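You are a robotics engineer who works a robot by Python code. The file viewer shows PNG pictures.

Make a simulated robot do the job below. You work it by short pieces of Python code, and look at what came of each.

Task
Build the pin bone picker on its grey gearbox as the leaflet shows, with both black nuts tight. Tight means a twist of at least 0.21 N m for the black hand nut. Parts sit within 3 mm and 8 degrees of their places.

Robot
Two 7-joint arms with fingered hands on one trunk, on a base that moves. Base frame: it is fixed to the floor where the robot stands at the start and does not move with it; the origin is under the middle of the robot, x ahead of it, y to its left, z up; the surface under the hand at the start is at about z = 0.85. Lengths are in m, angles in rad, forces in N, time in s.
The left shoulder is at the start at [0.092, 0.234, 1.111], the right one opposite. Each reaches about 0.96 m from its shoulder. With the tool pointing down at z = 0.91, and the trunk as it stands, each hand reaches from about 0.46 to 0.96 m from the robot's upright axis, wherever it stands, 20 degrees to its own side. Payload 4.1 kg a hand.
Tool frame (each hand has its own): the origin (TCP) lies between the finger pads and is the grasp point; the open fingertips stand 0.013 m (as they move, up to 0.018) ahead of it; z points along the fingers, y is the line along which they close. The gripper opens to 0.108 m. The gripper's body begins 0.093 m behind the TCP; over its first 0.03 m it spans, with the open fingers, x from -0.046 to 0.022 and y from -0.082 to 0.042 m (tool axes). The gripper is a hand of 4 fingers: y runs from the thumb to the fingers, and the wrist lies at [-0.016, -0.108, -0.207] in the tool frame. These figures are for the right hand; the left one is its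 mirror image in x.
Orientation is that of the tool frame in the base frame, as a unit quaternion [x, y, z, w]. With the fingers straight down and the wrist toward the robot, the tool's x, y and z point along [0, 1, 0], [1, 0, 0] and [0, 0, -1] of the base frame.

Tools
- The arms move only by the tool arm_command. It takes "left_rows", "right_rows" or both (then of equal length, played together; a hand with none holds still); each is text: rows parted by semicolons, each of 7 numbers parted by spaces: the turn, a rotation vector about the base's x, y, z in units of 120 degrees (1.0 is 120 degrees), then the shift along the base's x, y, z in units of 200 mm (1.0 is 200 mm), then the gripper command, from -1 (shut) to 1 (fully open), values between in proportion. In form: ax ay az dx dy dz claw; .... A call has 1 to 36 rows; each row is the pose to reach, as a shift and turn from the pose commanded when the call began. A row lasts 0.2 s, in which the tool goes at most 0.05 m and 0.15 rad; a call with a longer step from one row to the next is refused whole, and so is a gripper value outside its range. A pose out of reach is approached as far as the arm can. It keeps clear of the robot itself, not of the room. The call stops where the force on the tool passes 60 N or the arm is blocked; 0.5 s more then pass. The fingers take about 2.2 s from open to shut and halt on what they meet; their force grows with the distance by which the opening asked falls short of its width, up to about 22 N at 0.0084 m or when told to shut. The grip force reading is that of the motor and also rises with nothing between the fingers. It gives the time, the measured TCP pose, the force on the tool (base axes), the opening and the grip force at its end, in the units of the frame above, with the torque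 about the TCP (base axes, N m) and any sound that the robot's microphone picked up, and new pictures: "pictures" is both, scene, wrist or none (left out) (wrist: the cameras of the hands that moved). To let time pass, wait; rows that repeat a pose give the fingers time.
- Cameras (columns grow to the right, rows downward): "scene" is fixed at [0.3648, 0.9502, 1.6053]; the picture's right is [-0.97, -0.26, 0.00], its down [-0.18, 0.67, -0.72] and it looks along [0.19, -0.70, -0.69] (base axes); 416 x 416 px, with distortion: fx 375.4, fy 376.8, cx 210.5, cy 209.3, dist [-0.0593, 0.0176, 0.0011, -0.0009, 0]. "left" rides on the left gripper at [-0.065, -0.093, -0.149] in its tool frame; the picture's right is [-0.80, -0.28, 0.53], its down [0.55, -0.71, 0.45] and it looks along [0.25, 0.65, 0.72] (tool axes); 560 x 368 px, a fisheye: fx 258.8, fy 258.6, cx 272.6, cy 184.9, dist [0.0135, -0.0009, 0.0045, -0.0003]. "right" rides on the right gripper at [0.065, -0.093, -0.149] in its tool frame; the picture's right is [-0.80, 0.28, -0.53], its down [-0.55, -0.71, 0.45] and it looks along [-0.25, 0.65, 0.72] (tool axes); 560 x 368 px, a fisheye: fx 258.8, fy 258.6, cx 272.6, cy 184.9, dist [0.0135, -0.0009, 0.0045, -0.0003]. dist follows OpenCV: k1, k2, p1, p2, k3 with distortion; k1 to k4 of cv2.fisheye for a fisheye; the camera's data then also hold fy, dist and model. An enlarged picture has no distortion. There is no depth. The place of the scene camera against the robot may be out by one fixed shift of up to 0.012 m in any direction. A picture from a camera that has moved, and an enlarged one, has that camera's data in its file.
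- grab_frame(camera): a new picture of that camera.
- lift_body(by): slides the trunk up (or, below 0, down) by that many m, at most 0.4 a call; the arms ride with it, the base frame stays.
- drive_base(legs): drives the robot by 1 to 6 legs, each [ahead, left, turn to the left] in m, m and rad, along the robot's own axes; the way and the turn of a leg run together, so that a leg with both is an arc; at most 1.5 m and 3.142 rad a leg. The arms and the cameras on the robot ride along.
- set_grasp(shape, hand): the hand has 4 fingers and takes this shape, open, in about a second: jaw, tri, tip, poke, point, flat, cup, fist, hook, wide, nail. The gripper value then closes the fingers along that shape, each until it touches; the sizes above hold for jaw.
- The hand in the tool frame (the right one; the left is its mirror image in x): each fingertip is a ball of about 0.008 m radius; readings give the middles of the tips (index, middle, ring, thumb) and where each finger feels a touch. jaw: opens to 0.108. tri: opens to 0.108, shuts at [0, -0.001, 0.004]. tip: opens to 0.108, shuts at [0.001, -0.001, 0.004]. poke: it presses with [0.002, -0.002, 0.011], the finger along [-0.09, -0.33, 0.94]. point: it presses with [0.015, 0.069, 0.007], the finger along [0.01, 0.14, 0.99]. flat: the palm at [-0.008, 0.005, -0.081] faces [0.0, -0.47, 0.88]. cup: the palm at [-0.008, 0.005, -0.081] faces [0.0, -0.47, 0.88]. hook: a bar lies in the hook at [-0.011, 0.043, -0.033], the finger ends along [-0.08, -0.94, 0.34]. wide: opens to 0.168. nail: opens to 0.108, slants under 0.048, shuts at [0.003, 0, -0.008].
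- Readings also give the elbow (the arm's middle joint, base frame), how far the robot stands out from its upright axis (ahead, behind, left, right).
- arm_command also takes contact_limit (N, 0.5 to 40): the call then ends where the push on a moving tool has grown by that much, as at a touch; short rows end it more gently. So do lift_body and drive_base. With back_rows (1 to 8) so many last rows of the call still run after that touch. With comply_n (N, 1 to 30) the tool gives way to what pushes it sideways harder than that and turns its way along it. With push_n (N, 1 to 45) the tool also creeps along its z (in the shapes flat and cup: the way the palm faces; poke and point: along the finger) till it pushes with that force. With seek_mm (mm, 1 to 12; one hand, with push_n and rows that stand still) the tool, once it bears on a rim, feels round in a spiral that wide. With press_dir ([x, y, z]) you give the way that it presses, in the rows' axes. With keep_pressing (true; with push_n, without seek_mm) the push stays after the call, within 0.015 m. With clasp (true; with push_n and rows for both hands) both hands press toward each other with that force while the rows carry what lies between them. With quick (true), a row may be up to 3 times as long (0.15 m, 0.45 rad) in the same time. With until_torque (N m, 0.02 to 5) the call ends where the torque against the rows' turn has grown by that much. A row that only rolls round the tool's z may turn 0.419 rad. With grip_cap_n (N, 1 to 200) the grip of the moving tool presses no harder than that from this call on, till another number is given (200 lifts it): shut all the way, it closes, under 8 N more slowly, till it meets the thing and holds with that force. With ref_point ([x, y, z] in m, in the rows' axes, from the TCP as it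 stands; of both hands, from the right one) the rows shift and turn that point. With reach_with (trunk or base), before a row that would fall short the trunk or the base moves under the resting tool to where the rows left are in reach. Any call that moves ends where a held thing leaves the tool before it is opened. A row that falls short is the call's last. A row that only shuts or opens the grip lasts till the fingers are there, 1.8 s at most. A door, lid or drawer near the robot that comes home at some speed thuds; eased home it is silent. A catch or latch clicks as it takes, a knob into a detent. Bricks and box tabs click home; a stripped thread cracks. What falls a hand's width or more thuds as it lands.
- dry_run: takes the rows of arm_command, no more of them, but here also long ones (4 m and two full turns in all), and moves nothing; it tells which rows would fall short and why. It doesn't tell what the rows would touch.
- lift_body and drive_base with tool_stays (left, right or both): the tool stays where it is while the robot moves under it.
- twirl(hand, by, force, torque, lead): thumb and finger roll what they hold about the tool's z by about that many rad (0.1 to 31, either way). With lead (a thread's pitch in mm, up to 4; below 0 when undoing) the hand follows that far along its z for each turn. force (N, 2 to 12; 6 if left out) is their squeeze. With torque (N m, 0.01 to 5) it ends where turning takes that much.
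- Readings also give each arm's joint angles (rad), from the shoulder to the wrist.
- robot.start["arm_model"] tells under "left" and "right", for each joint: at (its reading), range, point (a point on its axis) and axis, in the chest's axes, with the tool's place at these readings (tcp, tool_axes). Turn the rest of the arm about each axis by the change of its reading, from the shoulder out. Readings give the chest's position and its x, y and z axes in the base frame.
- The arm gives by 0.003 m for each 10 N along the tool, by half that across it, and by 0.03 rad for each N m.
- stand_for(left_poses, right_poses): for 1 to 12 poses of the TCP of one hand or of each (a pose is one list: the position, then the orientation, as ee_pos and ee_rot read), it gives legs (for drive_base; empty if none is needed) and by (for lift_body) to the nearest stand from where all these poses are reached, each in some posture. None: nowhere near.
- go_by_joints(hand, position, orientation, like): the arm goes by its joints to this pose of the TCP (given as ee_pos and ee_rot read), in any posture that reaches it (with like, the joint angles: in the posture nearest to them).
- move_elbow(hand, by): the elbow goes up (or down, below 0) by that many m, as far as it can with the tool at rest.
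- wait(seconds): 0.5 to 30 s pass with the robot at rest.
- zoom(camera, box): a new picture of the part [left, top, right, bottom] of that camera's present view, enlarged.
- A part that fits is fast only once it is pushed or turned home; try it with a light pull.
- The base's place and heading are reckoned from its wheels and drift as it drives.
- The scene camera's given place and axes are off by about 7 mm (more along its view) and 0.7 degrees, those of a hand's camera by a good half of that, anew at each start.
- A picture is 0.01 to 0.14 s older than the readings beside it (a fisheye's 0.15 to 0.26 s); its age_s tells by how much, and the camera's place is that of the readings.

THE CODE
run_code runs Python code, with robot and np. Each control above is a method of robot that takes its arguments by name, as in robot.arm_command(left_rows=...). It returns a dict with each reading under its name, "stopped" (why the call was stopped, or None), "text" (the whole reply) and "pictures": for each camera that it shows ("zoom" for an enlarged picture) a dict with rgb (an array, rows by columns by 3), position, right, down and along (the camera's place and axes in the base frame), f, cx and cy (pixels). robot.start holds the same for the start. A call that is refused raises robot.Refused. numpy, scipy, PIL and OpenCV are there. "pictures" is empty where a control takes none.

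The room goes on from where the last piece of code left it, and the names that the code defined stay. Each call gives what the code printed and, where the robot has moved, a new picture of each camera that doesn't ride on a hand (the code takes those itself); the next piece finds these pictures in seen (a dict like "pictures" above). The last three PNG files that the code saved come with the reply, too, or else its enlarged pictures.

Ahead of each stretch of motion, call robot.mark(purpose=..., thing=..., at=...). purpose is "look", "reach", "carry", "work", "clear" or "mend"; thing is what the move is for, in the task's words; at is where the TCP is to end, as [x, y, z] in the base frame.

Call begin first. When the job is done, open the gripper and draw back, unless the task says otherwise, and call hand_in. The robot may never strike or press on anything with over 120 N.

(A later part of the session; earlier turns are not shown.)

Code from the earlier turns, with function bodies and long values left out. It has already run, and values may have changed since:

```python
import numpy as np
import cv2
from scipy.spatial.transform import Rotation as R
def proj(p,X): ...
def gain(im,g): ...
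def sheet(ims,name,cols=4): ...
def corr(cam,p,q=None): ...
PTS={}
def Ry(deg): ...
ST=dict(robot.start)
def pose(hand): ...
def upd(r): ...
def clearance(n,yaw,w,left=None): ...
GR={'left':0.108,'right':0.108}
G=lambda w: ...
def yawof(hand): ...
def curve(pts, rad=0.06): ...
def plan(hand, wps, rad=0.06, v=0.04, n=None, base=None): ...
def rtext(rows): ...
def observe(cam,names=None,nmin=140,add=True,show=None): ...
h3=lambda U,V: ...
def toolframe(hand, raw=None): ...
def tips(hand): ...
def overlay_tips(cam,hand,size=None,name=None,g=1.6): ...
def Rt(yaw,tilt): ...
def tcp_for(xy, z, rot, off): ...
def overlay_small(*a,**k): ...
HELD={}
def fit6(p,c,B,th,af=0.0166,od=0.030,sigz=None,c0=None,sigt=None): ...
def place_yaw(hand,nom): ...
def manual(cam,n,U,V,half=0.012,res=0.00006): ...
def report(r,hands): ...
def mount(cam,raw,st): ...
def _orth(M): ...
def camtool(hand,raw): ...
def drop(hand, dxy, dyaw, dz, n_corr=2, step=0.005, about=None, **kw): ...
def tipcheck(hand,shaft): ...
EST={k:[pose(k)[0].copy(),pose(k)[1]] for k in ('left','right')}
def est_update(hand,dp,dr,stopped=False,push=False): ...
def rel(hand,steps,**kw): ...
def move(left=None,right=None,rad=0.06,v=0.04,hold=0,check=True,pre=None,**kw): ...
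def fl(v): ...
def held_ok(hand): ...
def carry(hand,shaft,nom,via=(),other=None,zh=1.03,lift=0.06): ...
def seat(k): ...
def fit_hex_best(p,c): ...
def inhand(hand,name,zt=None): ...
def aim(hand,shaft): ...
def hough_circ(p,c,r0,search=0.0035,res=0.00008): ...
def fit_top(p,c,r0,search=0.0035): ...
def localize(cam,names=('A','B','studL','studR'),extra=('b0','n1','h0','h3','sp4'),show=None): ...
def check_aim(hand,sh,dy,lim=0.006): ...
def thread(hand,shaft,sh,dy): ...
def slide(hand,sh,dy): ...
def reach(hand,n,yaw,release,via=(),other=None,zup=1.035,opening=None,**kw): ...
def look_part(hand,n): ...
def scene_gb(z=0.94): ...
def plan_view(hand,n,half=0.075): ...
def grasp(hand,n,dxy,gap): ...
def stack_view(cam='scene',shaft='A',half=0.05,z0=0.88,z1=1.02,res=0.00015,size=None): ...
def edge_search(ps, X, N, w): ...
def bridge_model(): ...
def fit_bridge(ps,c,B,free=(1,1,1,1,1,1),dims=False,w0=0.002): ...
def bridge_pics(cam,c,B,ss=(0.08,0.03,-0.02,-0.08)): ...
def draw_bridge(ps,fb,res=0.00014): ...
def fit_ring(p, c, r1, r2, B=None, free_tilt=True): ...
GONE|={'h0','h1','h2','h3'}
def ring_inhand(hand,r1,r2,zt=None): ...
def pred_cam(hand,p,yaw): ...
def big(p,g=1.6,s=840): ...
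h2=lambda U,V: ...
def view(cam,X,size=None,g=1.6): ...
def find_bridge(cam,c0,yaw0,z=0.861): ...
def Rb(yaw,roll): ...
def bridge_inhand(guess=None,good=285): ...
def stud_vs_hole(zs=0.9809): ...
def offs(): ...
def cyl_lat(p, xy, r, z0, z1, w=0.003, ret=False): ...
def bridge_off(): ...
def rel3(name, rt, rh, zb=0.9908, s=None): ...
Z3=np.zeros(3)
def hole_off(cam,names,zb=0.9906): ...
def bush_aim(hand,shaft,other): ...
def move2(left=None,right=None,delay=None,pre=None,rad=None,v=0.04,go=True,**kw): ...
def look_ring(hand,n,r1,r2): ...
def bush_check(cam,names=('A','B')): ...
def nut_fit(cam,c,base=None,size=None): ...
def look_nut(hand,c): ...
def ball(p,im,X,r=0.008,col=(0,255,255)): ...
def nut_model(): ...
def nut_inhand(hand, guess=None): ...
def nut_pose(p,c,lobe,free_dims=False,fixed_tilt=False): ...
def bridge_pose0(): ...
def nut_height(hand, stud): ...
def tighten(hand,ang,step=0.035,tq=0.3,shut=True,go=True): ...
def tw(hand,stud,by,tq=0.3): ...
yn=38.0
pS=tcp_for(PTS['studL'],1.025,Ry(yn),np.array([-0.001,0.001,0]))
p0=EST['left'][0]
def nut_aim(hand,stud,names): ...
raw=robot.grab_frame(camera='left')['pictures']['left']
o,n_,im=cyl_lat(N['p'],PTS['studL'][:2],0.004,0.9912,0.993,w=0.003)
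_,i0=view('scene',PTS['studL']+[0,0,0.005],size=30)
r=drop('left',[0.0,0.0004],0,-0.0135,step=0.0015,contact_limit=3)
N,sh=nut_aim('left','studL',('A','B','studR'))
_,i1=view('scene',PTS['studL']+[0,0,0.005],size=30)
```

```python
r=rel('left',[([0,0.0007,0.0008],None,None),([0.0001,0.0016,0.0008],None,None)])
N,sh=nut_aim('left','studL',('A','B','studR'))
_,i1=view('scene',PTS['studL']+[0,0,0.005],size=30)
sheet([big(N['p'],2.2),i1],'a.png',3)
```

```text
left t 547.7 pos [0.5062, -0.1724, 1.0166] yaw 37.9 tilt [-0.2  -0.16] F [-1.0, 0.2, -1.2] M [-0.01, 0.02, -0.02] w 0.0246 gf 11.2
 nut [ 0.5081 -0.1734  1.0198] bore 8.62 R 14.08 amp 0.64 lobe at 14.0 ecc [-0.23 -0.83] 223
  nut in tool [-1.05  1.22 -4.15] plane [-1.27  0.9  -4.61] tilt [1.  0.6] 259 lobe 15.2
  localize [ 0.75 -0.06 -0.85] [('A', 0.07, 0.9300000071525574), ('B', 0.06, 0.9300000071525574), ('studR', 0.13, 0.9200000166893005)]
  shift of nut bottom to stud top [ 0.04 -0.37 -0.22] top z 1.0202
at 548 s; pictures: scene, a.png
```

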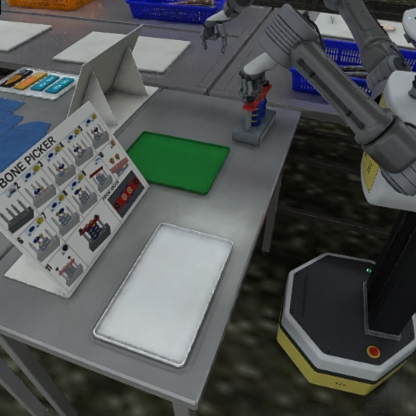

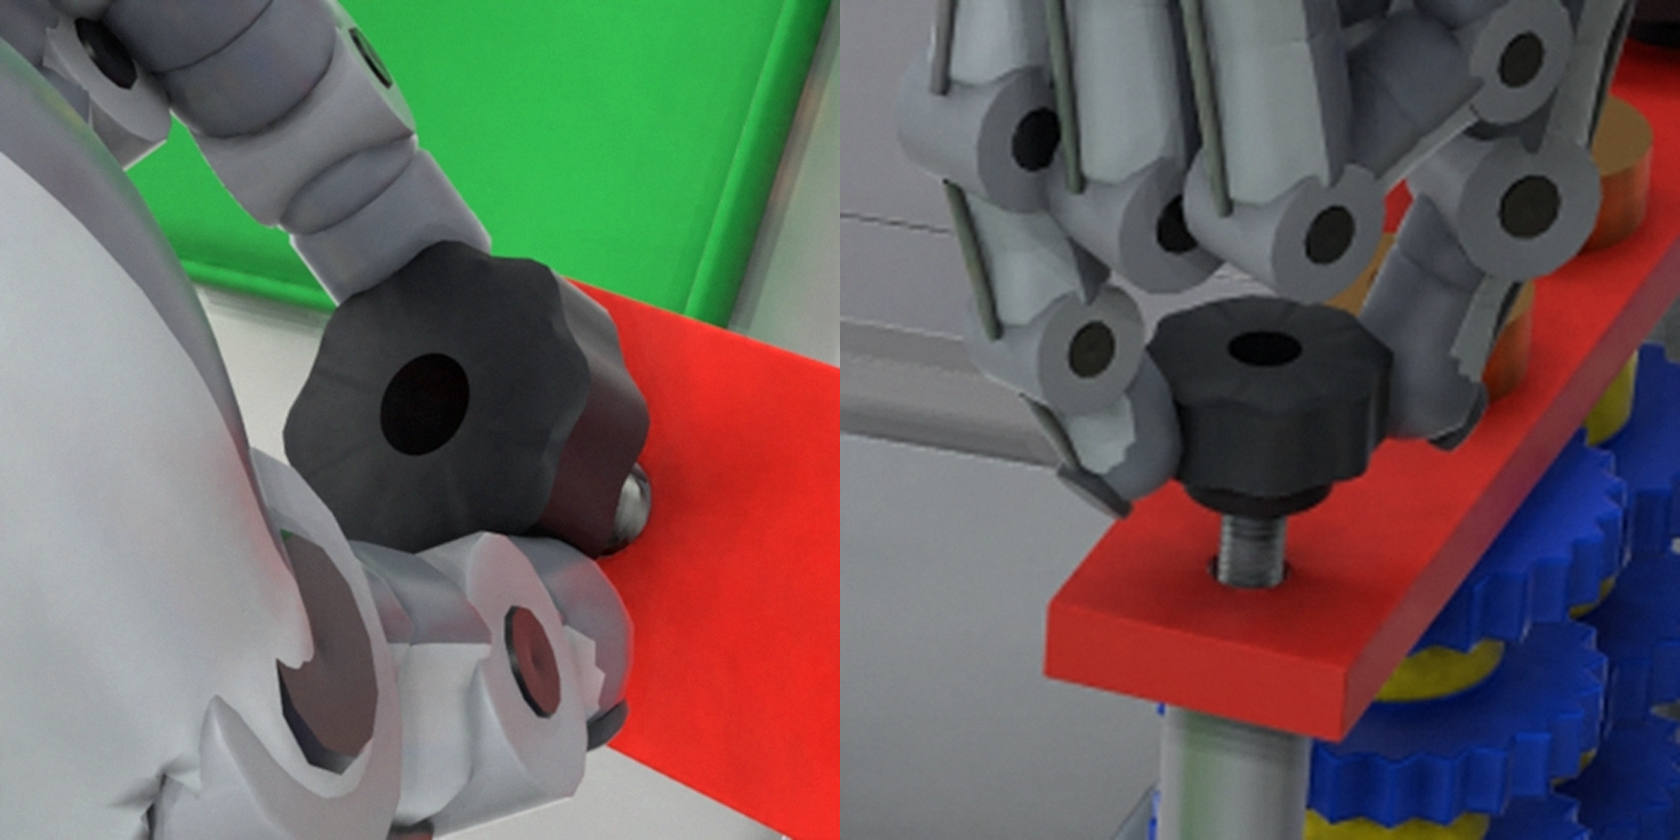

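```python
r=drop('left',[0.0,0.0],0,-0.0105,step=0.0015,contact_limit=3)
print(r.get('left_touch'))
N,sh=nut_aim('left','studL',('A','B','studR'))
_,i1=view('scene',PTS['studL']+[0,0,0.005],size=30)
sheet([big(N['p'],2.2),i1],'a.png',3)
```

```text
STOPPED stopped in row 7 (left hand): the force on the tool changed by as much as was asked; the commanded pose now lies on the row's line, as far along as the tool got
   ["stopped in row 7 (left hand): the force on the tool changed by as much as was asked; the commanded pose now lies on the row's line, as far along as the tool got"]
left t 549.6 pos [0.5068, -0.1738, 1.0086] yaw 37.9 tilt [-0.05 -0.1 ] F [0.5, 1.5, 0.9] M [0.04, -0.03, 0.0] w 0.0252 gf 12.4
[[0.0005, 0.0151, 0.004], None, None, [0.0012, -0.0125, 0.0035]]
 nut [ 0.5082 -0.1758  1.0132] bore 8.73 R 14.31 amp 0.65 lobe at 14.1 ecc [-0.13 -0.76] 211
  nut in tool [-0.87  0.9  -4.47] plane [-0.73  1.09 -4.15] tilt [-0.4 -0.1] 256 lobe 14.9
  localize [ 1.04 -2.27  0.2 ] [('A', 0.09, 0.9300000071525574), ('B', 0.06, 0.9200000166893005), ('studR', 0.14, 0.9200000166893005)]
  shift of nut bottom to stud top [-0.02  0.17  6.67] top z 1.0133
at 550 s; pictures: scene, a.png
```

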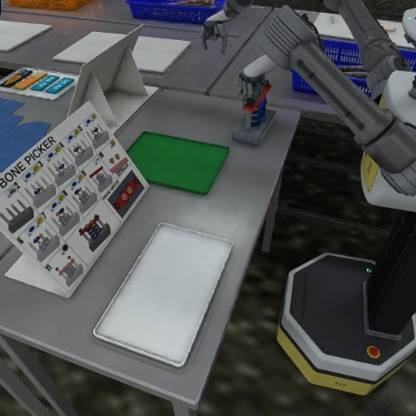

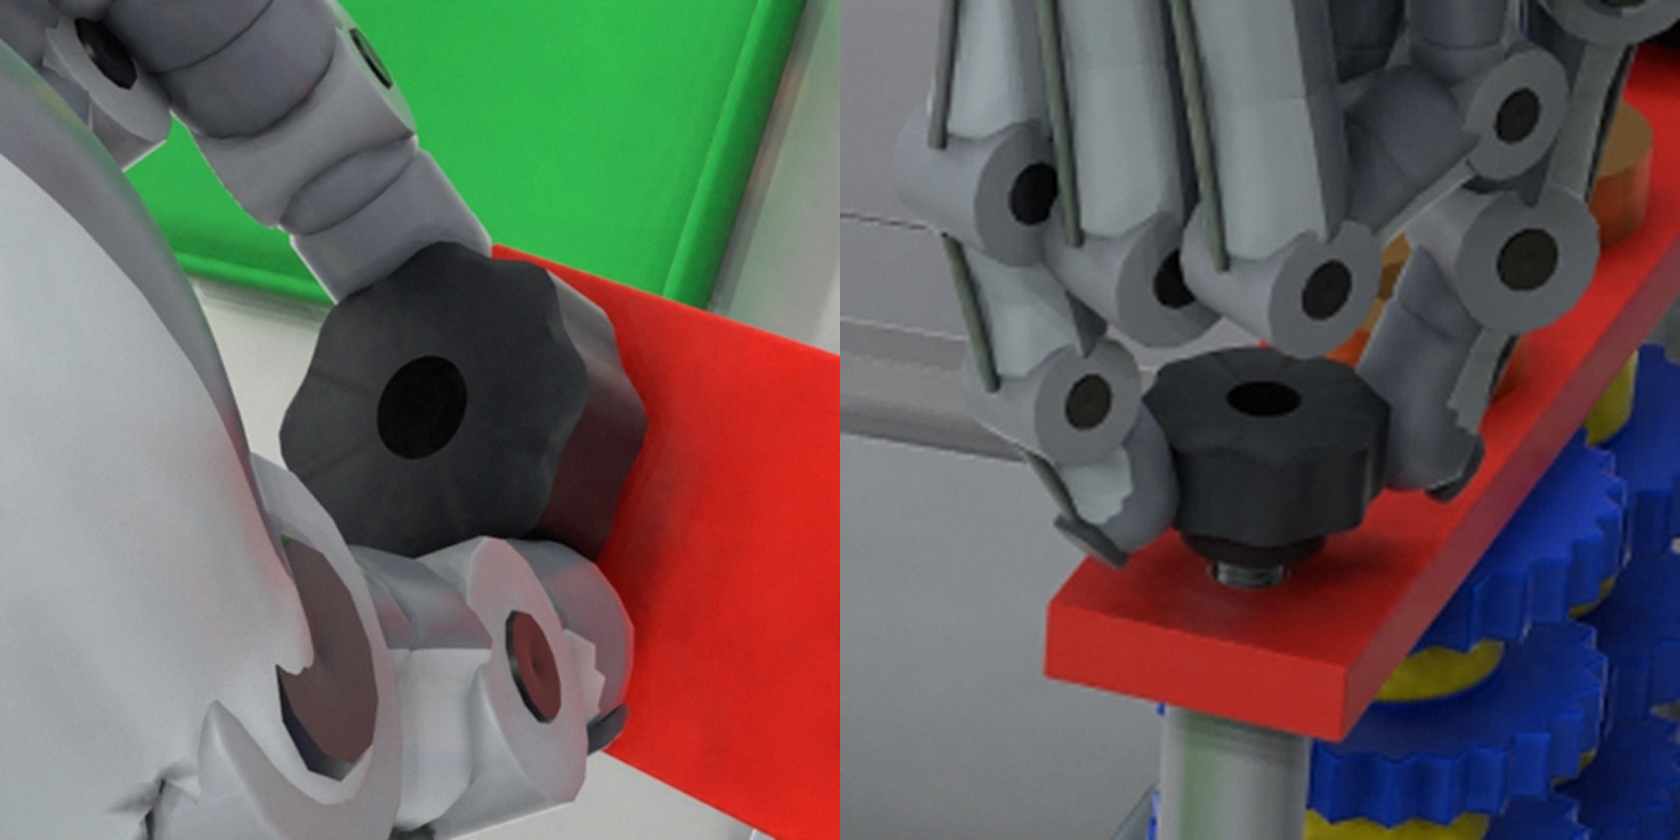

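```python
def ease(total,peak,ramp=2.5):
    n=int(np.ceil(abs(total)/peak))
    while True:
        t=np.arange(1,n+1); v=np.minimum(1,np.minimum(t,n+1-t)/ramp)
        if abs(total)/v.sum()<=peak: return np.cumsum(v)/v.sum()*total
        n+=1
def arc_rows(off,a0,a1,peak,w,z0=0,z1=0,extra=Z3):
    out=[]
    for a in a0+ease(a1-a0,peak):
        rv=np.array([0,0,a]); f=(a-a0)/(a1-a0); out.append((off-R.from_rotvec(rv).apply(off)+[0,0,z0+(z1-z0)*f]+extra*f,rv,w))
    return out
PIV=np.array([-0.0006,0.0009,0])
robot.mark(purpose='work',thing='black hand nut',at=[0.507,-0.174,1.004])
off=pose('left')[1].apply(PIV)*[1,1,0]
rows=arc_rows(off,0,-np.pi,0.145,GR['left'],0,-0.0006); print(len(rows),robot.dry_run(left_rows=rtext(rows))['text'])
ST.pop('left_touch',None)
r=rel('left',rows,until_torque=0.15); print(r['left_joint angles'],r.get('left_touch'))
N,F=nut_inhand('left')
_,i1=view('scene',PTS['studL']+[0,0,0.005],size=30)
sheet([big(N['p'],2.2),i1],'a.png',3)
```

```text
24 every row is in reach
left fingertips at the last pose, as now bent (base frame): [[0.492, -0.185, 1.004], [0.515, -0.178, 1.071], [0.528, -0.191, 1.079], [0.523, -0.162, 1.005]]
left t 554.9 pos [0.5083, -0.1736, 1.0073] yaw -142.2 tilt [-0.71 -0.42] F [0.0, 1.0, 1.7] M [0.03, 0.05, -0.01] w 0.0264 gf 13.3
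[1.698, 0.326, -1.035, 1.396, 2.22, -1.471, -1.002] [[0.0001, 0.0133, 0.0044], None, None, [0.0005, -0.0129, 0.0026]]
 nut [ 0.5078 -0.1718  1.0113] bore 8.75 R 14.20 amp 0.68 lobe at 14.1 ecc [0.06 0.78] 224
  nut in tool [-1.06 -0.17 -4.98] plane [-0.84  0.13 -4.48] tilt [ 0.1 -0.1] 257 lobe 15.9
at 555 s; pictures: scene, a.png
```

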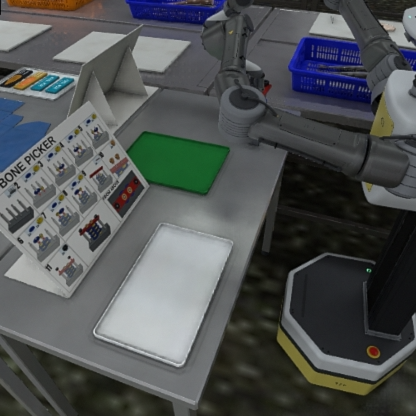

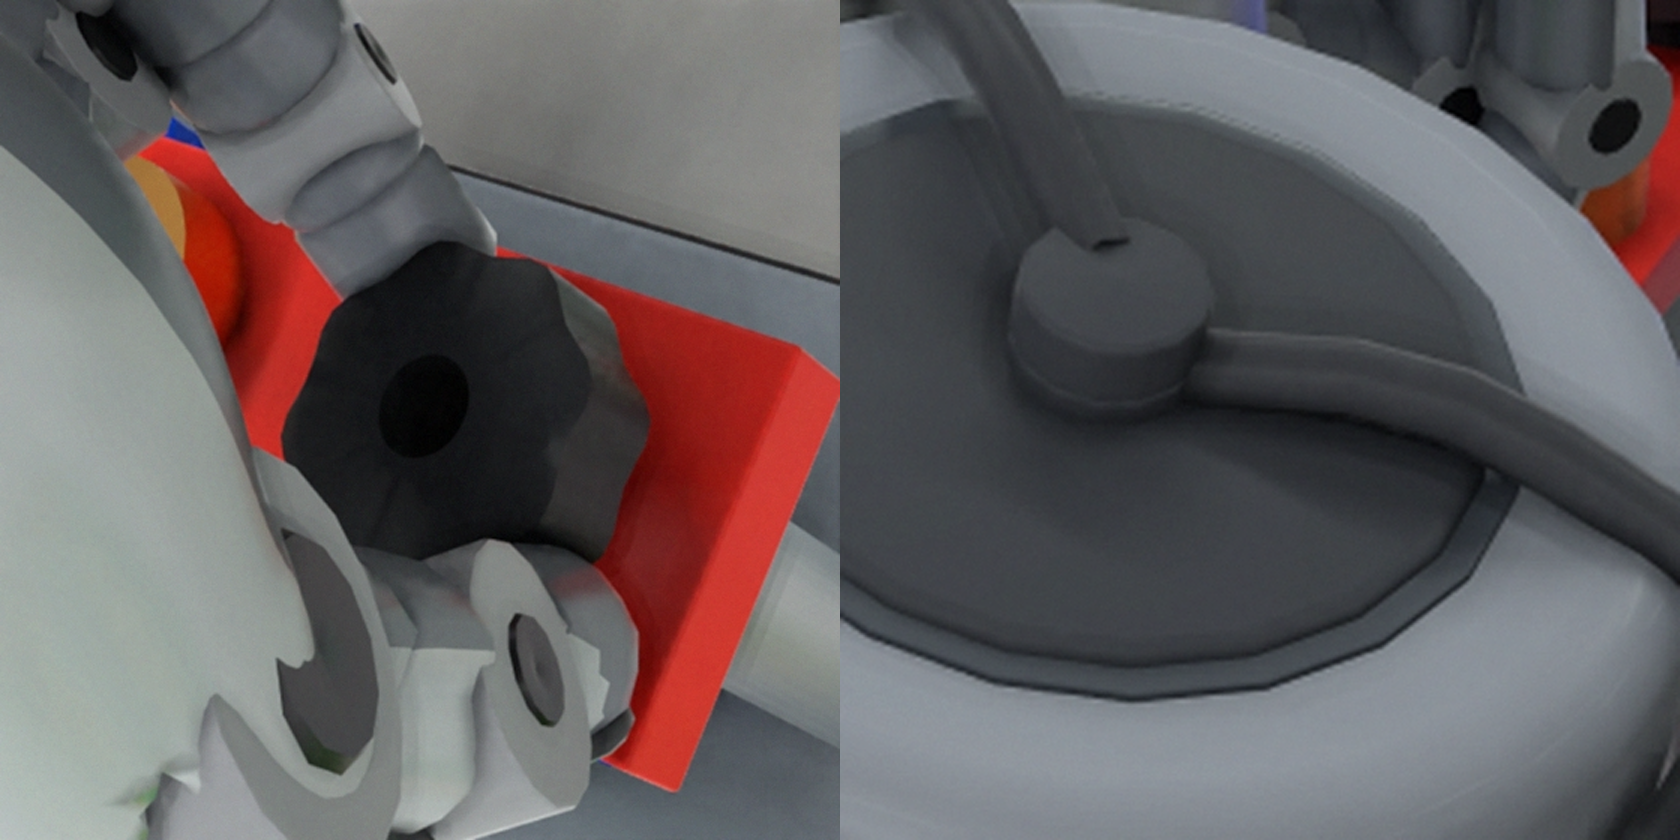

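```python
def back_stroke(ang=np.pi,dz=0.0,dxy=(0,0)):
    off=pose('left')[1].apply(PIV)*[1,1,0]; ST.pop('left_touch',None)
    for peak in (0.26,0.145):
        rows=[(Z3,Z3,0.037)]+arc_rows(off,0,ang,peak,0.037,0,dz,np.r_[dxy,0])
        try: r=rel('left',rows); break
        except robot.Refused as e: print('refused',str(e)[:150])
    N,F=nut_inhand('left'); dt=localize('left',names=('A','B','studR'),extra=())
    print('  nut top z %.4f'%(F['c'][2]-dt[2]),'valley vs yaw %.1f'%((F['lobe']+22.5-yawof('left')+22.5)%45-22.5),r.get('left_touch'))
    return N,F
def fore_stroke(ang=np.pi,w=0.0208,tq=0.15):
    H=HELD['left']; e=(H['M']@(H['c']-[-0.001,0.0005,0]))*[1,1,0]; e=e*0.5 if np.linalg.norm(e)>0.001 else Z3
    off=pose('left')[1].apply(PIV)*[1,1,0]; ST.pop('left_touch',None)
    rows=[(e,Z3,w)]*(1 if not e.any() else 3)+[(a+e,b,c) for a,b,c in arc_rows(off,0,-ang,0.145,w,0,-0.00125*ang/2/np.pi)]
    r=rel('left',rows,until_torque=tq); N,F=nut_inhand('left'); print('  ',r['left_joint angles'],r.get('heard')); return r,N,F
N,F=back_stroke(dz=0.0012)
_,i1=view('scene',PTS['studL']+[0,0,0.005],size=30)
assert np.linalg.norm(HELD['left']['c'][:2]-[-0.001,0.0005])<0.003
r,N2,F2=fore_stroke()
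sheet([big(N['p'],2.2),i1],'a.png',3)
```

```text
left t 559.2 pos [0.5058, -0.1732, 1.0089] yaw 38.0 tilt [ 0.06 -0.41] F [0.5, 0.7, -0.4] M [0.0, 0.01, 0.01] w 0.0389 gf 0.0
 nut [ 0.5078 -0.1751  1.0157] bore 8.64 R 14.20 amp 0.63 lobe at 17.1 ecc [-0.1  -0.79] 290
  nut in tool [-0.56  1.69 -3.59] plane [-1.21  0.78 -4.98] tilt [-0.  -0.1] 307 lobe 15.9
  localize [ 2.01 -0.52  1.47] [('A', 0.6, 0.9100000262260437), ('B', 0.13, 0.9100000262260437), ('studR', 0.68, 0.9200000166893005)]
  nut top z 1.0128 valley vs yaw 0.4 None
left t 565.9 pos [0.508, -0.1723, 1.0095] yaw -142.2 tilt [-0.15 -0.05] F [0.6, -0.5, 2.1] M [0.0, -0.03, 0.04] w 0.0257 gf 13.2
 nut [ 0.5069 -0.1736  1.0109] bore 8.72 R 14.27 amp 0.65 lobe at 14.2 ecc [0.24 0.75] 232
  nut in tool [-1.74  0.63 -3.77] plane [-1.68  0.73 -3.59] tilt [-0.1 -0.1] 258 lobe 15.2
   [1.717, 0.333, -1.054, 1.395, 2.234, -1.463, -1.009] None
at 566 s; pictures: scene, a.png
```

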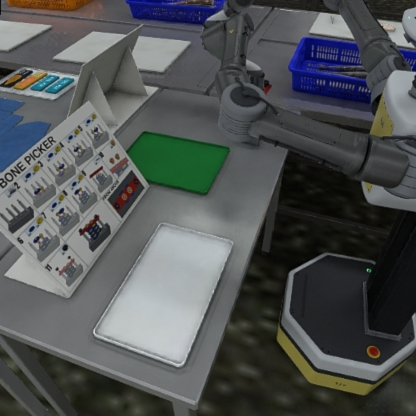

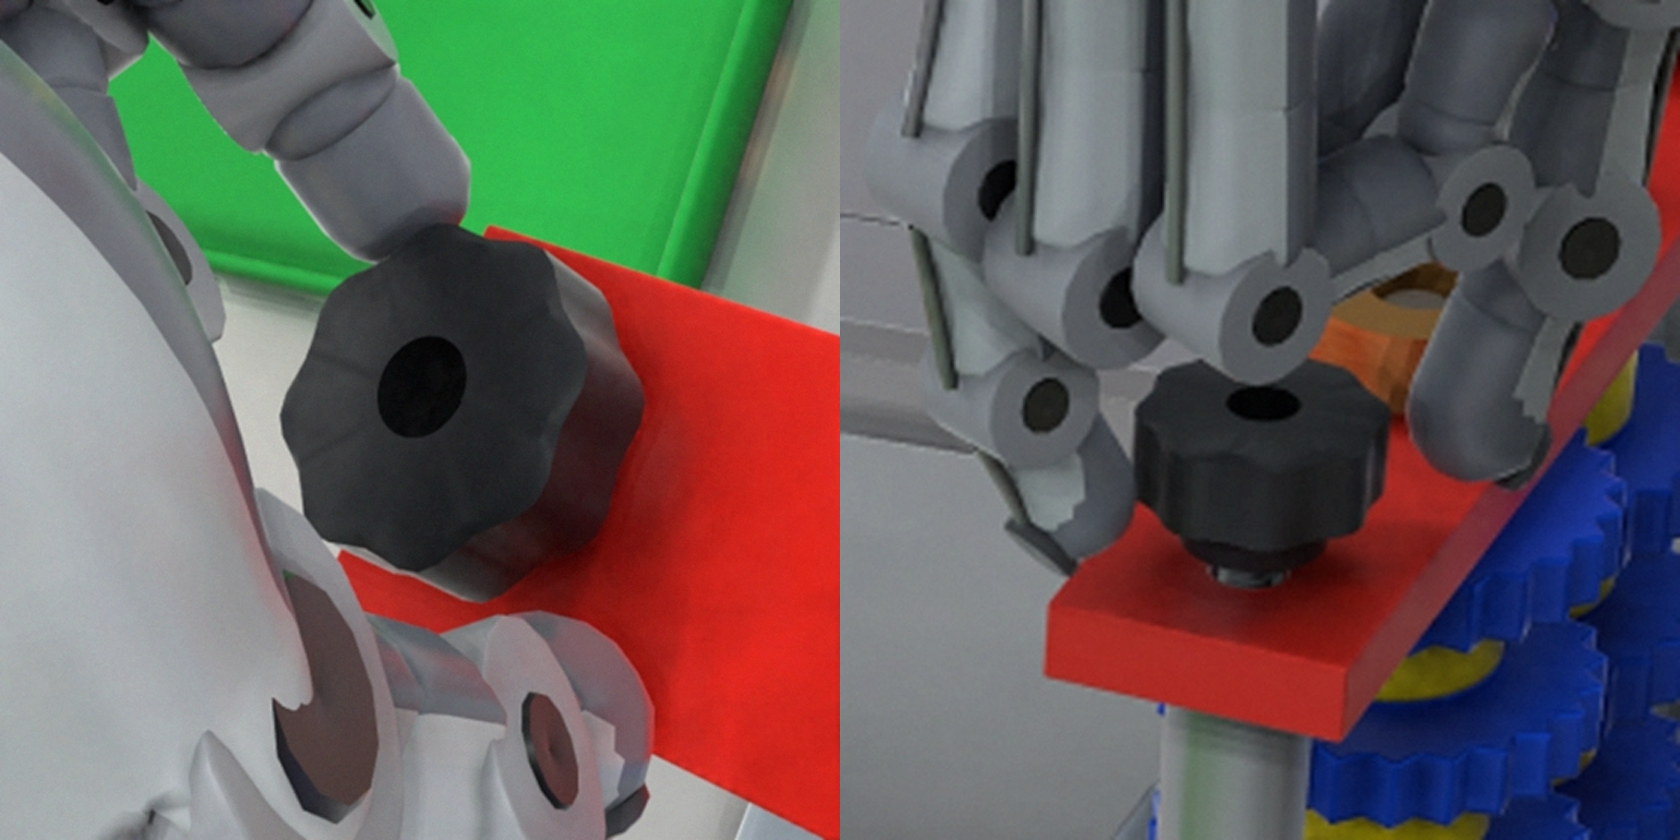

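```python
def strokes(n):
    ims=[]
    for k in range(n):
        zt=HELD['left']['c'][2]; dz=float(np.clip((-0.0035-zt)*0.5,-0.0005,0.0005)) if abs(zt+0.0035)>0.0008 else 0.0
        N,F=back_stroke(dz=dz); ims.append(cv2.resize(view('scene',PTS['studL']+[0,0,0.005],size=30)[1],(490,490),interpolation=cv2.INTER_AREA))
        v=(F['lobe']+22.5-yawof('left')+22.5)%45-22.5
        if np.linalg.norm(HELD['left']['c'][:2]-[-0.001,0.0005])>0.003 or abs(v)>10 or F['n']<200: print('check'); break
        r,N2,F2=fore_stroke()
        if r['stopped'] or np.linalg.norm(r['left_force'])>6: break
    sheet(ims,'a.png',4)
strokes(4)
```

```text
left t 570.4 pos [0.5057, -0.1719, 1.0086] yaw 37.5 tilt [-0.1  -0.21] F [0.0, -0.1, -0.2] M [0.02, 0.02, 0.0] w 0.0377 gf 0.1
 nut [ 0.5079 -0.1732  1.0134] bore 8.68 R 14.31 amp 0.64 lobe at 16.4 ecc [-0.1  -0.78] 282
  nut in tool [-1.06  0.85 -3.19] plane [-1.32  0.47 -3.77] tilt [-0.1 -0.4] 319 lobe 15.2
  localize [0.86 1.21 0.31] [('A', 0.04, 0.9200000166893005), ('B', 0.07, 0.9300000071525574), ('studR', 0.08, 0.9300000071525574)]
  nut top z 1.0125 valley vs yaw 0.2 None
left t 576.7 pos [0.5082, -0.1742, 1.0063] yaw -142.5 tilt [-0.31 -0.1 ] F [1.4, -0.9, 0.3] M [-0.02, -0.01, -0.02] w 0.0264 gf 15.2
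 nut [ 0.5071 -0.1726  1.0117] bore 8.76 R 14.34 amp 0.66 lobe at 14.1 ecc [0.24 0.74] 234
  nut in tool [-1.72  0.17 -3.55] plane [-1.56  0.38 -3.2 ] tilt [0.1 0.3] 256 lobe 15.0
   [1.724, 0.332, -1.059, 1.389, 2.244, -1.464, -1.014] None
left t 581.0 pos [0.5047, -0.1722, 1.0085] yaw 37.9 tilt [ 0.   -0.26] F [-0.5, 0.1, 0.1] M [0.0, 0.03, -0.03] w 0.0384 gf 0.1
 nut [ 0.5079 -0.1751  1.0119] bore 8.69 R 14.34 amp 0.64 lobe at 16.8 ecc [-0.11 -0.77] 281
  nut in tool [-1.64  1.4  -3.21] plane [-1.79  1.17 -3.55] tilt [ 0.  -0.3] 311 lobe 15.6
  localize [ 1.45 -1.06 -0.14] [('A', 0.36, 0.9300000071525574), ('B', 0.12, 0.9200000166893005), ('studR', 0.43, 0.9300000071525574)]
  nut top z 1.0117 valley vs yaw 0.2 None
left t 587.7 pos [0.5083, -0.1724, 1.0074] yaw -142.2 tilt [ 0.1  -0.05] F [2.0, -1.1, -0.1] M [0.0, -0.02, -0.01] w 0.0266 gf 15.2
 nut [ 0.5072 -0.1729  1.0093] bore 8.73 R 14.27 amp 0.66 lobe at 15.3 ecc [0.28 0.77] 227
  nut in tool [-1.55  1.14 -3.11] plane [-1.6   1.05 -3.21] tilt [-0.5  0.2] 251 lobe 15.8
   [1.745, 0.346, -1.094, 1.395, 2.267, -1.436, -1.03] None
left t 591.9 pos [0.5056, -0.1744, 1.0069] yaw 37.8 tilt [-0.15 -0.05] F [0.2, -0.1, -0.1] M [0.01, -0.01, 0.0] w 0.0387 gf 0.0
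 nut [ 0.5078 -0.1746  1.0104] bore 8.70 R 14.34 amp 0.63 lobe at 17.9 ecc [-0.07 -0.78] 260
  nut in tool [ 0.75  1.02 -2.69] plane [ 0.56  0.74 -3.11] tilt [ 0.1 -0.5] 303 lobe 17.0
  localize [ 2.25 -0.65 -1.19] [('A', 0.79, 0.9200000166893005), ('B', 0.16, 0.9300000071525574), ('studR', 0.87, 0.9300000071525574)]
  nut top z 1.0111 valley vs yaw 1.7 None
left t 598.6 pos [0.5067, -0.1728, 1.0073] yaw -142.1 tilt [-0.51  0.25] F [1.6, -3.4, 0.3] M [-0.04, -0.02, 0.02] w 0.0258 gf 13.2
 nut [ 0.5064 -0.1733  1.0096] bore 8.75 R 14.31 amp 0.67 lobe at 16.0 ecc [0.19 0.77] 204
  nut in tool [-0.81  0.77 -3.17] plane [-0.59  1.05 -2.68] tilt [-0.3  0.1] 243 lobe 17.0
   [1.749, 0.347, -1.105, 1.389, 2.281, -1.436, -1.035] None
left t 603.1 pos [0.505, -0.1726, 1.0057] yaw 37.9 tilt [ 0.   -0.26] F [-0.5, -0.1, -0.1] M [0.02, 0.04, 0.02] w 0.0378 gf 0.0
 nut [ 0.508  -0.1732  1.0091] bore 8.75 R 14.44 amp 0.64 lobe at 17.2 ecc [-0.12 -0.78] 275
  nut in tool [-1.42  0.96 -4.08] plane [-1.01  1.52 -3.17] tilt [-0.1 -0.3] 305 lobe 16.1
  localize [ 0.49  0.26 -0.63] [('A', 0.06, 0.9200000166893005), ('B', 0.07, 0.9300000071525574), ('studR', 0.05, 0.9300000071525574)]
  nut top z 1.0107 valley vs yaw 0.7 None
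left t 609.4 pos [0.5072, -0.1733, 1.0064] yaw -142.1 tilt [-0.36  0.05] F [0.8, -3.1, 0.3] M [0.01, -0.01, 0.01] w 0.024 gf 10.2
 nut [ 0.5065 -0.172   1.0102] bore 8.71 R 14.24 amp 0.68 lobe at 17.6 ecc [0.1  0.76] 194
  nut in tool [-1.11  0.33 -3.99] plane [-1.17  0.24 -4.08] tilt [0.1 0.1] 254 lobe 18.1
   [1.756, 0.349, -1.114, 1.389, 2.29, -1.426, -1.04] None
at 609 s; pictures: scene, a.png
```

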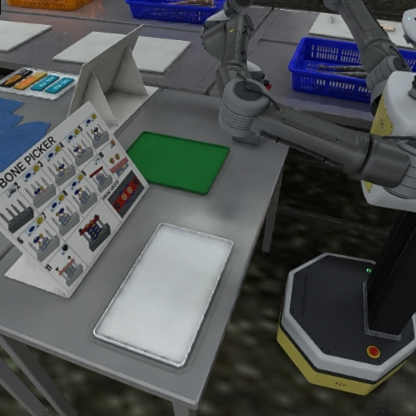

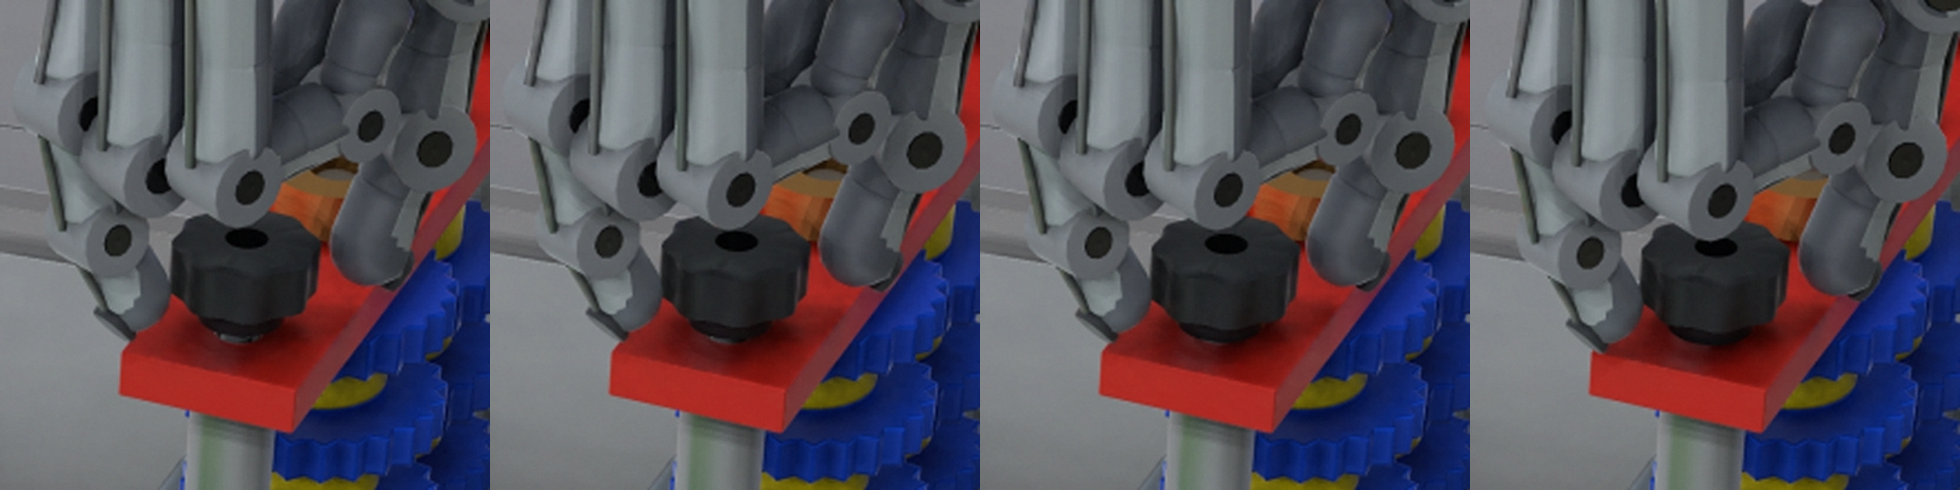

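```python
strokes(5)
print(ST['left_moment'],yawof('left'))
```

```text
left t 613.8 pos [0.5058, -0.1719, 1.005] yaw 37.9 tilt [ 0.16 -0.2 ] F [0.3, 0.0, -0.8] M [0.01, 0.02, -0.01] w 0.0356 gf 0.1
 nut [ 0.5082 -0.1738  1.009 ] bore 8.67 R 14.30 amp 0.64 lobe at 19.6 ecc [-0.1  -0.78] 264
  nut in tool [-1.13  0.75 -3.38] plane [-1.4   0.35 -3.99] tilt [ 0.1 -0.3] 306 lobe 18.6
  localize [ 3.01  0.31 -1.06] [('A', 0.81, 0.9300000071525574), ('B', 0.12, 0.9300000071525574), ('studR', 0.63, 0.44999998807907104)]
  nut top z 1.0094 valley vs yaw 3.2 None
left t 619.9 pos [0.5087, -0.1732, 1.005] yaw -142.3 tilt [-0.46  0.36] F [0.0, -3.1, -0.4] M [-0.04, 0.0, 0.05] w 0.0226 gf 4.8
 nut [ 0.5072 -0.1725  1.0109] bore 8.69 R 14.16 amp 0.70 lobe at 18.0 ecc [0.03 0.78] 198
  nut in tool [-0.9   1.08 -3.15] plane [-1.01  0.93 -3.38] tilt [0.2 0.1] 225 lobe 19.3
   [1.766, 0.351, -1.131, 1.382, 2.306, -1.424, -1.051] None
left t 624.4 pos [0.507, -0.1718, 1.0041] yaw 37.9 tilt [ 0.16 -0.2 ] F [-0.2, 0.1, -0.5] M [0.04, 0.0, -0.01] w 0.0355 gf 0.1
 nut [ 0.5074 -0.1751  1.0076] bore 8.73 R 14.40 amp 0.64 lobe at 19.8 ecc [-0.16 -0.78] 281
  nut in tool [-2.04 -0.27 -4.23] plane [-1.55  0.4  -3.15] tilt [ 0.  -0.1] 314 lobe 19.2
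  localize [ 0.62 -1.91 -0.41] [('A', 0.29, 0.9200000166893005), ('B', 0.11, 0.9200000166893005), ('studR', 0.37, 0.9200000166893005)]
  nut top z 1.0091 valley vs yaw 3.8 None
left t 630.9 pos [0.508, -0.174, 1.005] yaw -142.2 tilt [0.15 0.05] F [-0.2, -3.4, 0.3] M [0.0, 0.01, 0.04] w 0.0225 gf 5.2
 nut [ 0.5073 -0.1719  1.0093] bore 8.67 R 14.12 amp 0.67 lobe at 19.1 ecc [0.01 0.78] 199
  nut in tool [-0.57 -0.12 -3.78] plane [-0.78 -0.43 -4.23] tilt [ 0.1 -0. ] 239 lobe 20.7
   [1.763, 0.354, -1.129, 1.398, 2.297, -1.414, -1.045] None
left t 635.7 pos [0.5062, -0.1734, 1.0035] yaw 37.8 tilt [-0.05 -0.36] F [-0.8, -0.2, 0.2] M [0.01, 0.01, 0.01] w 0.0392 gf 0.0
 nut [ 0.5081 -0.1752  1.0071] bore 8.69 R 14.35 amp 0.65 lobe at 21.3 ecc [-0.12 -0.78] 263
  nut in tool [-0.87  1.75 -4.04] plane [-0.75  1.89 -3.79] tilt [-0.2 -0.2] 303 lobe 20.3
  localize [ 0.87 -1.44 -1.21] [('A', 0.06, 0.9300000071525574), ('B', 0.07, 0.9300000071525574), ('studR', 0.12, 0.9300000071525574)]
  nut top z 1.0085 valley vs yaw 5.0 None
STOPPED stopped in row 12 (left hand): the torque grew by the amount asked; the commanded pose is now the measured one
   ['stopped in row 12 (left hand): the torque grew by the amount asked; the commanded pose is now the measured one']
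left t 639.5 pos [0.5067, -0.1715, 1.0041] yaw -19.8 tilt [-0.03 -0.16] F [0.3, -0.3, -0.1] M [-0.04, 0.01, 0.11] w 0.0253 gf 12.9
 nut [ 0.5067 -0.1747  1.0083] bore 8.68 R 14.17 amp 0.65 lobe at 9.8 ecc [-0.71 -0.36] 227
  nut in tool [-0.99  0.82 -3.73] plane [-1.13  0.59 -4.04] tilt [-0. -0.] 243 lobe 11.0
   [2.053, 0.489, -1.543, 2.063, 1.258, -1.227, 1.796] None
[-0.04, 0.01, 0.11] -19.79058741689181
at 640 s; pictures: scene, a.png
```

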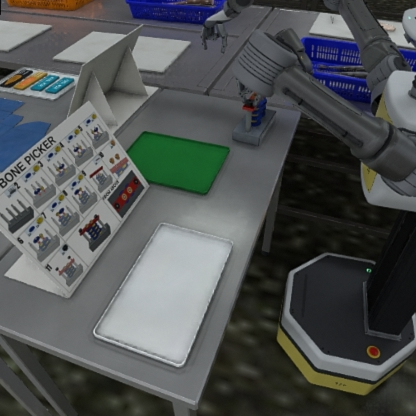

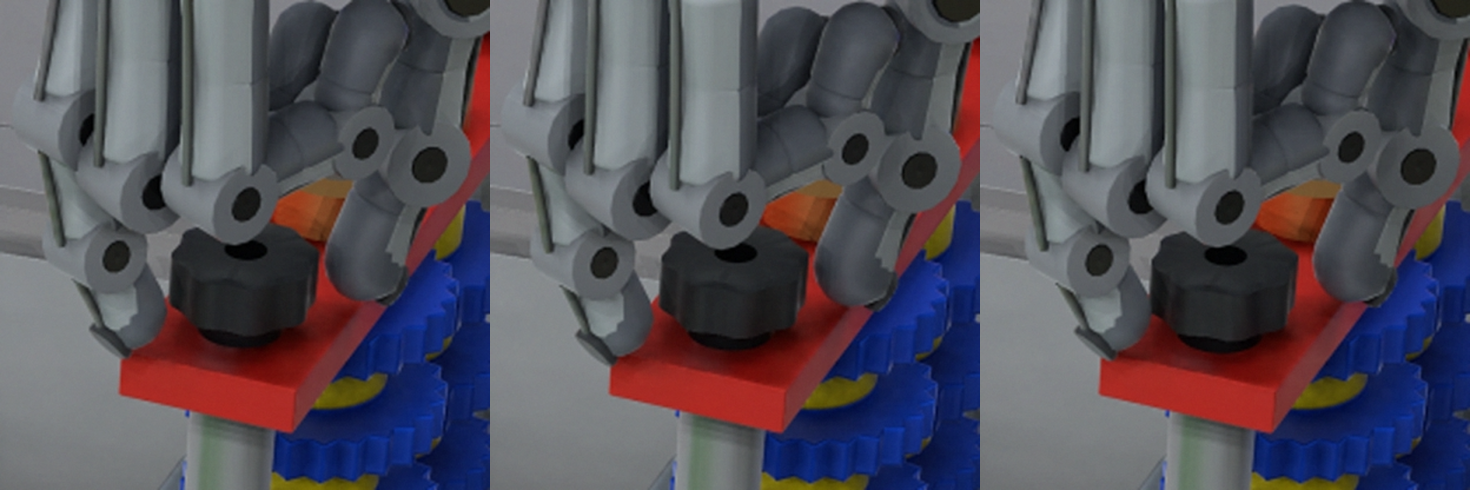

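```python
r=tighten('left',0.5,step=0.025,tq=0.24)
print(r['left_moment'],r['left_force'])
N,F,ps,f1=nut_height('left','studL'); sheet([big(N['p'],2.2)],'a.png',2); sheet([draw_bridge(ps,f1)],'b.png',1)
```

```text
STOPPED stopped in row 11 (left hand): the torque grew by the amount asked; the commanded pose is now the measured one
   ['stopped in row 11 (left hand): the torque grew by the amount asked; the commanded pose is now the measured one']
left t 644.8 pos [0.5071, -0.171, 1.0041] yaw -32.2 tilt [ 0.06 -0.1 ] F [-0.2, 2.6, 0.4] M [0.01, 0.0, 0.3] w 0.0244 gf 21.9
[[-0.0018, 0.0149, 0.0039], None, None, [0.0013, -0.0136, 0.0039]] None
[0.01, 0.0, 0.3] [-0.2, 2.6, 0.4]
 nut [ 0.5074 -0.1754  1.0068] bore 8.69 R 14.27 amp 0.64 lobe at 43.7 ecc [-0.79 -0.08] 226
  nut in tool [-1.51  1.21 -3.14] plane [-1.74  0.81 -3.73] tilt [-0.4 -0. ] 236 lobe 44.3
  bridge [ 0.4928 -0.2548  0.9898] yaw -10.55 189 nut top over bridge (mm) [ 0.48  0.77 16.38]
at 645 s; pictures: scene, a.png, b.png
```

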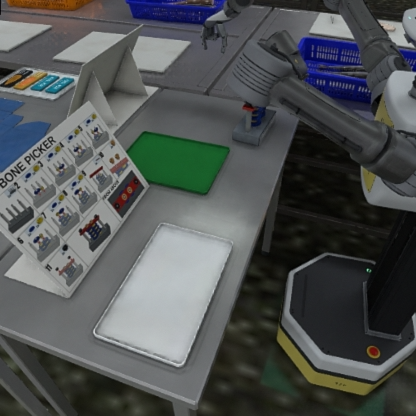

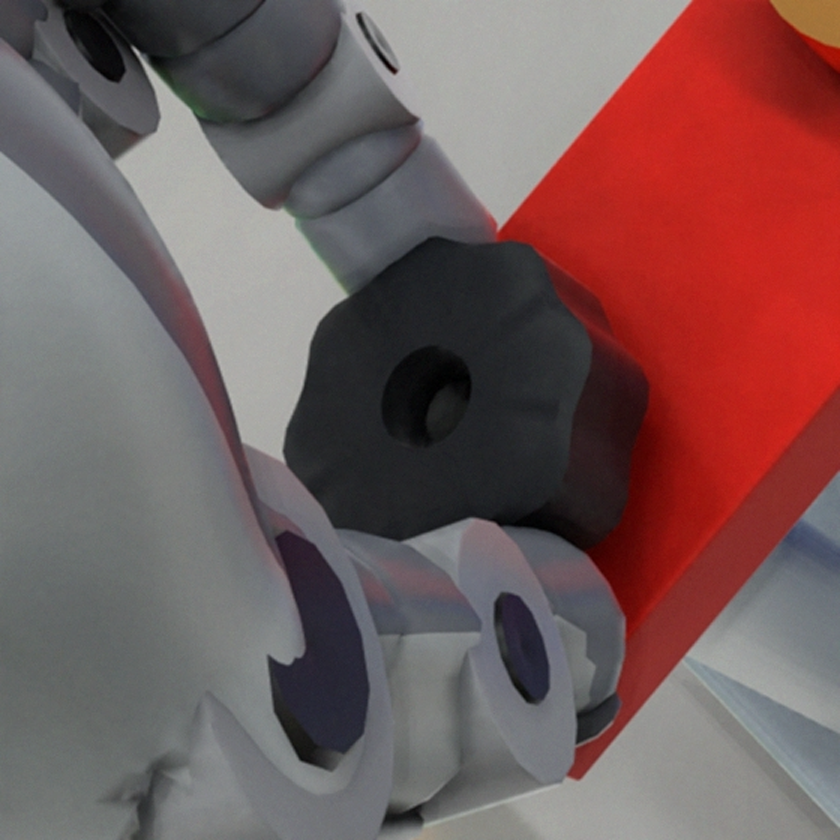

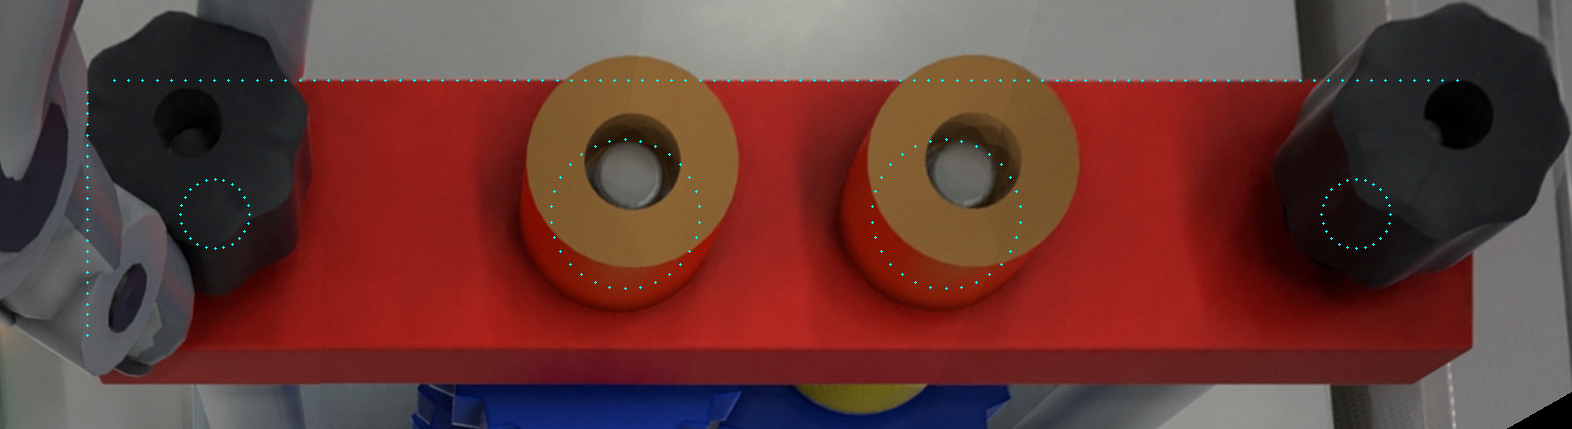

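```python
pL=EST['left'][0]; robot.mark(purpose='clear',thing='black hand nut',at=[0.56,0.07,1.06])
r=move2(left=[(np.r_[pL[:2],1.055],-32,None),(np.array([0.56,0.07,1.06]),-40,0.085)],pre={'left':[0.040]},rad={'left':0.022})
print(r.get('heard'))
for n in ('studL','studR'):
    try:
        Nn=nut_fit('left',np.r_[PTS[n][:2],1.0075],size=62); F=nut_pose(Nn['p'],Nn['c'],Nn['lobe']); print(n,F['c'],'tilt',F['tilt'].round(1),'lobe %.1f'%F['lobe'],F['n'])
    except Exception as e: print(n,e)
_,i1=view('left',[0.495,-0.24,0.945],size=150)
ims=[i1]
base=corr('right',robot.grab_frame(camera='right')['pictures']['right']); print(proj(base,np.array([0.495,-0.25,0.95])))
_,i2=view('scene',[0.495,-0.25,0.94],size=70); ims.append(i2)
sheet(ims,'a.png',2)
```

```text
left t 648.3 pos [0.5602, 0.069, 1.0603] yaw -40.4 tilt [-0.01 -0.26] F [1.1, -0.1, 0.7] M [0.02, -0.02, -0.02] w 0.0861 gf 0.0
   err mm [ 0.2 -1.   0.3] rows 11
None
 nut [ 0.5073 -0.1721  1.0075] bore 8.62 R 14.32 amp 0.48 lobe at 43.3 ecc [-0.14  1.27] 228
studL [ 0.5075 -0.1732  1.0067] tilt [ 0.  -0.1] lobe 0.1 280
 nut [ 0.4792 -0.3278  1.0075] bore 8.55 R 14.19 amp 0.23 lobe at 28.1 ecc [-0.16  1.67] 213
studR [ 0.4793 -0.3295  1.0067] tilt [ 0.1 -0.1] lobe 28.3 238
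[-26.0319 424.5439]
at 648 s; pictures: scene, a.png
```

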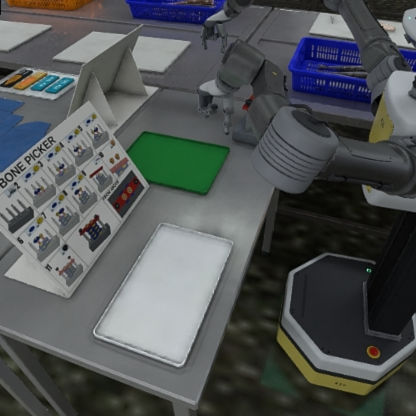

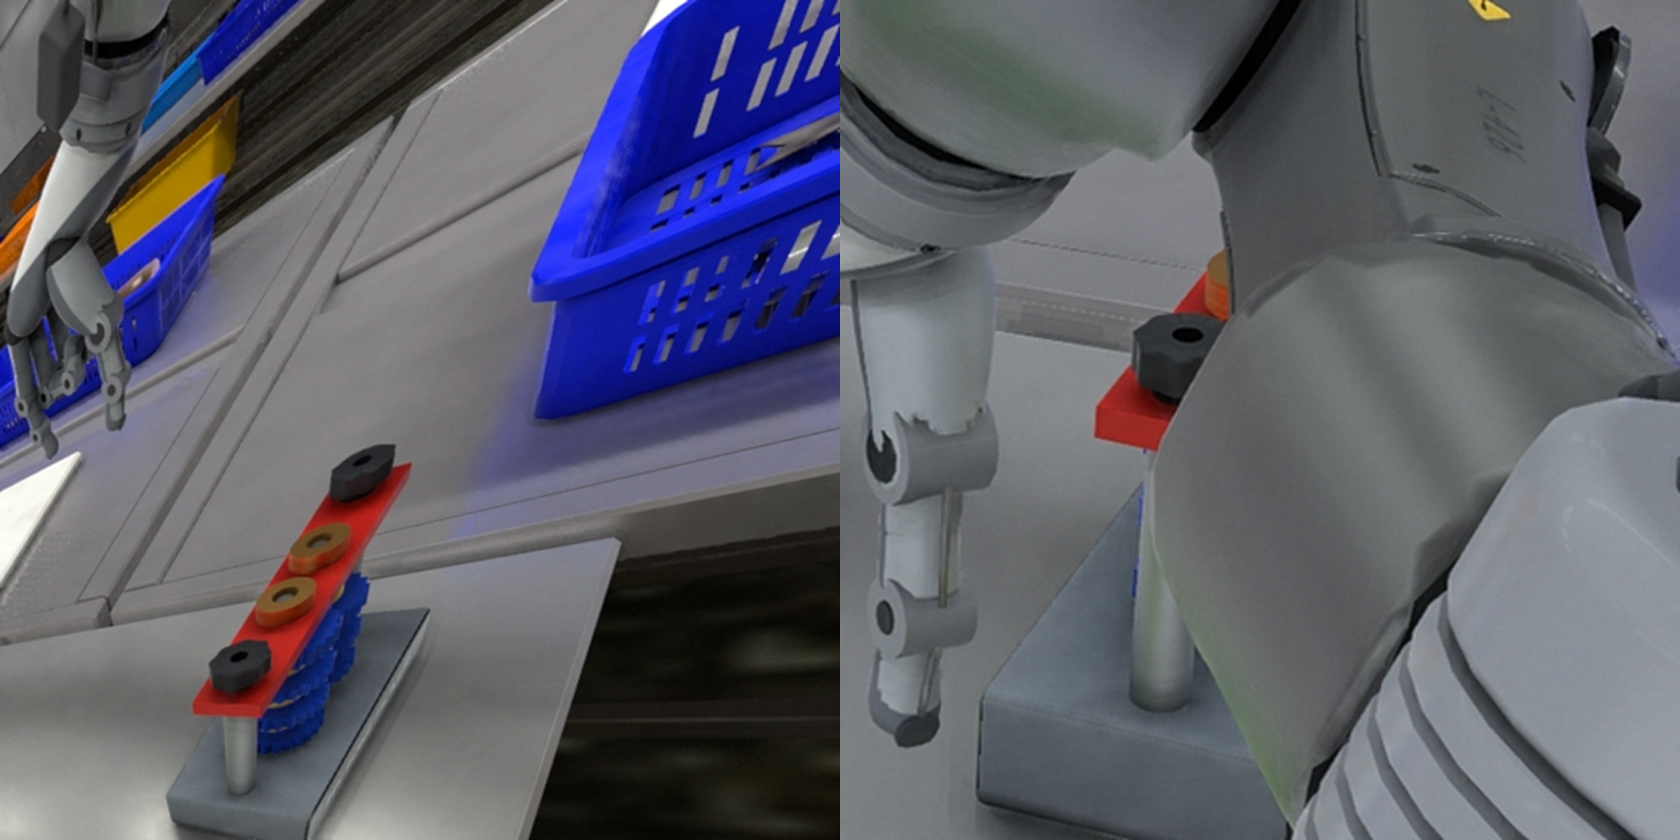

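```python
z=robot.zoom(camera='scene',box=[20,150,160,290])['pictures']['zoom']
z2=robot.zoom(camera='scene',box=[60,165,150,255])['pictures']['zoom']
_,i1=view('left',[0.495,-0.235,0.95],size=80)
sheet([big(z,1.2,660),big(z2,1.2,660),cv2.resize(i1,(660,660),interpolation=cv2.INTER_AREA)],'a.png',3)
```

```text
at 648 s; pictures: a.png
```

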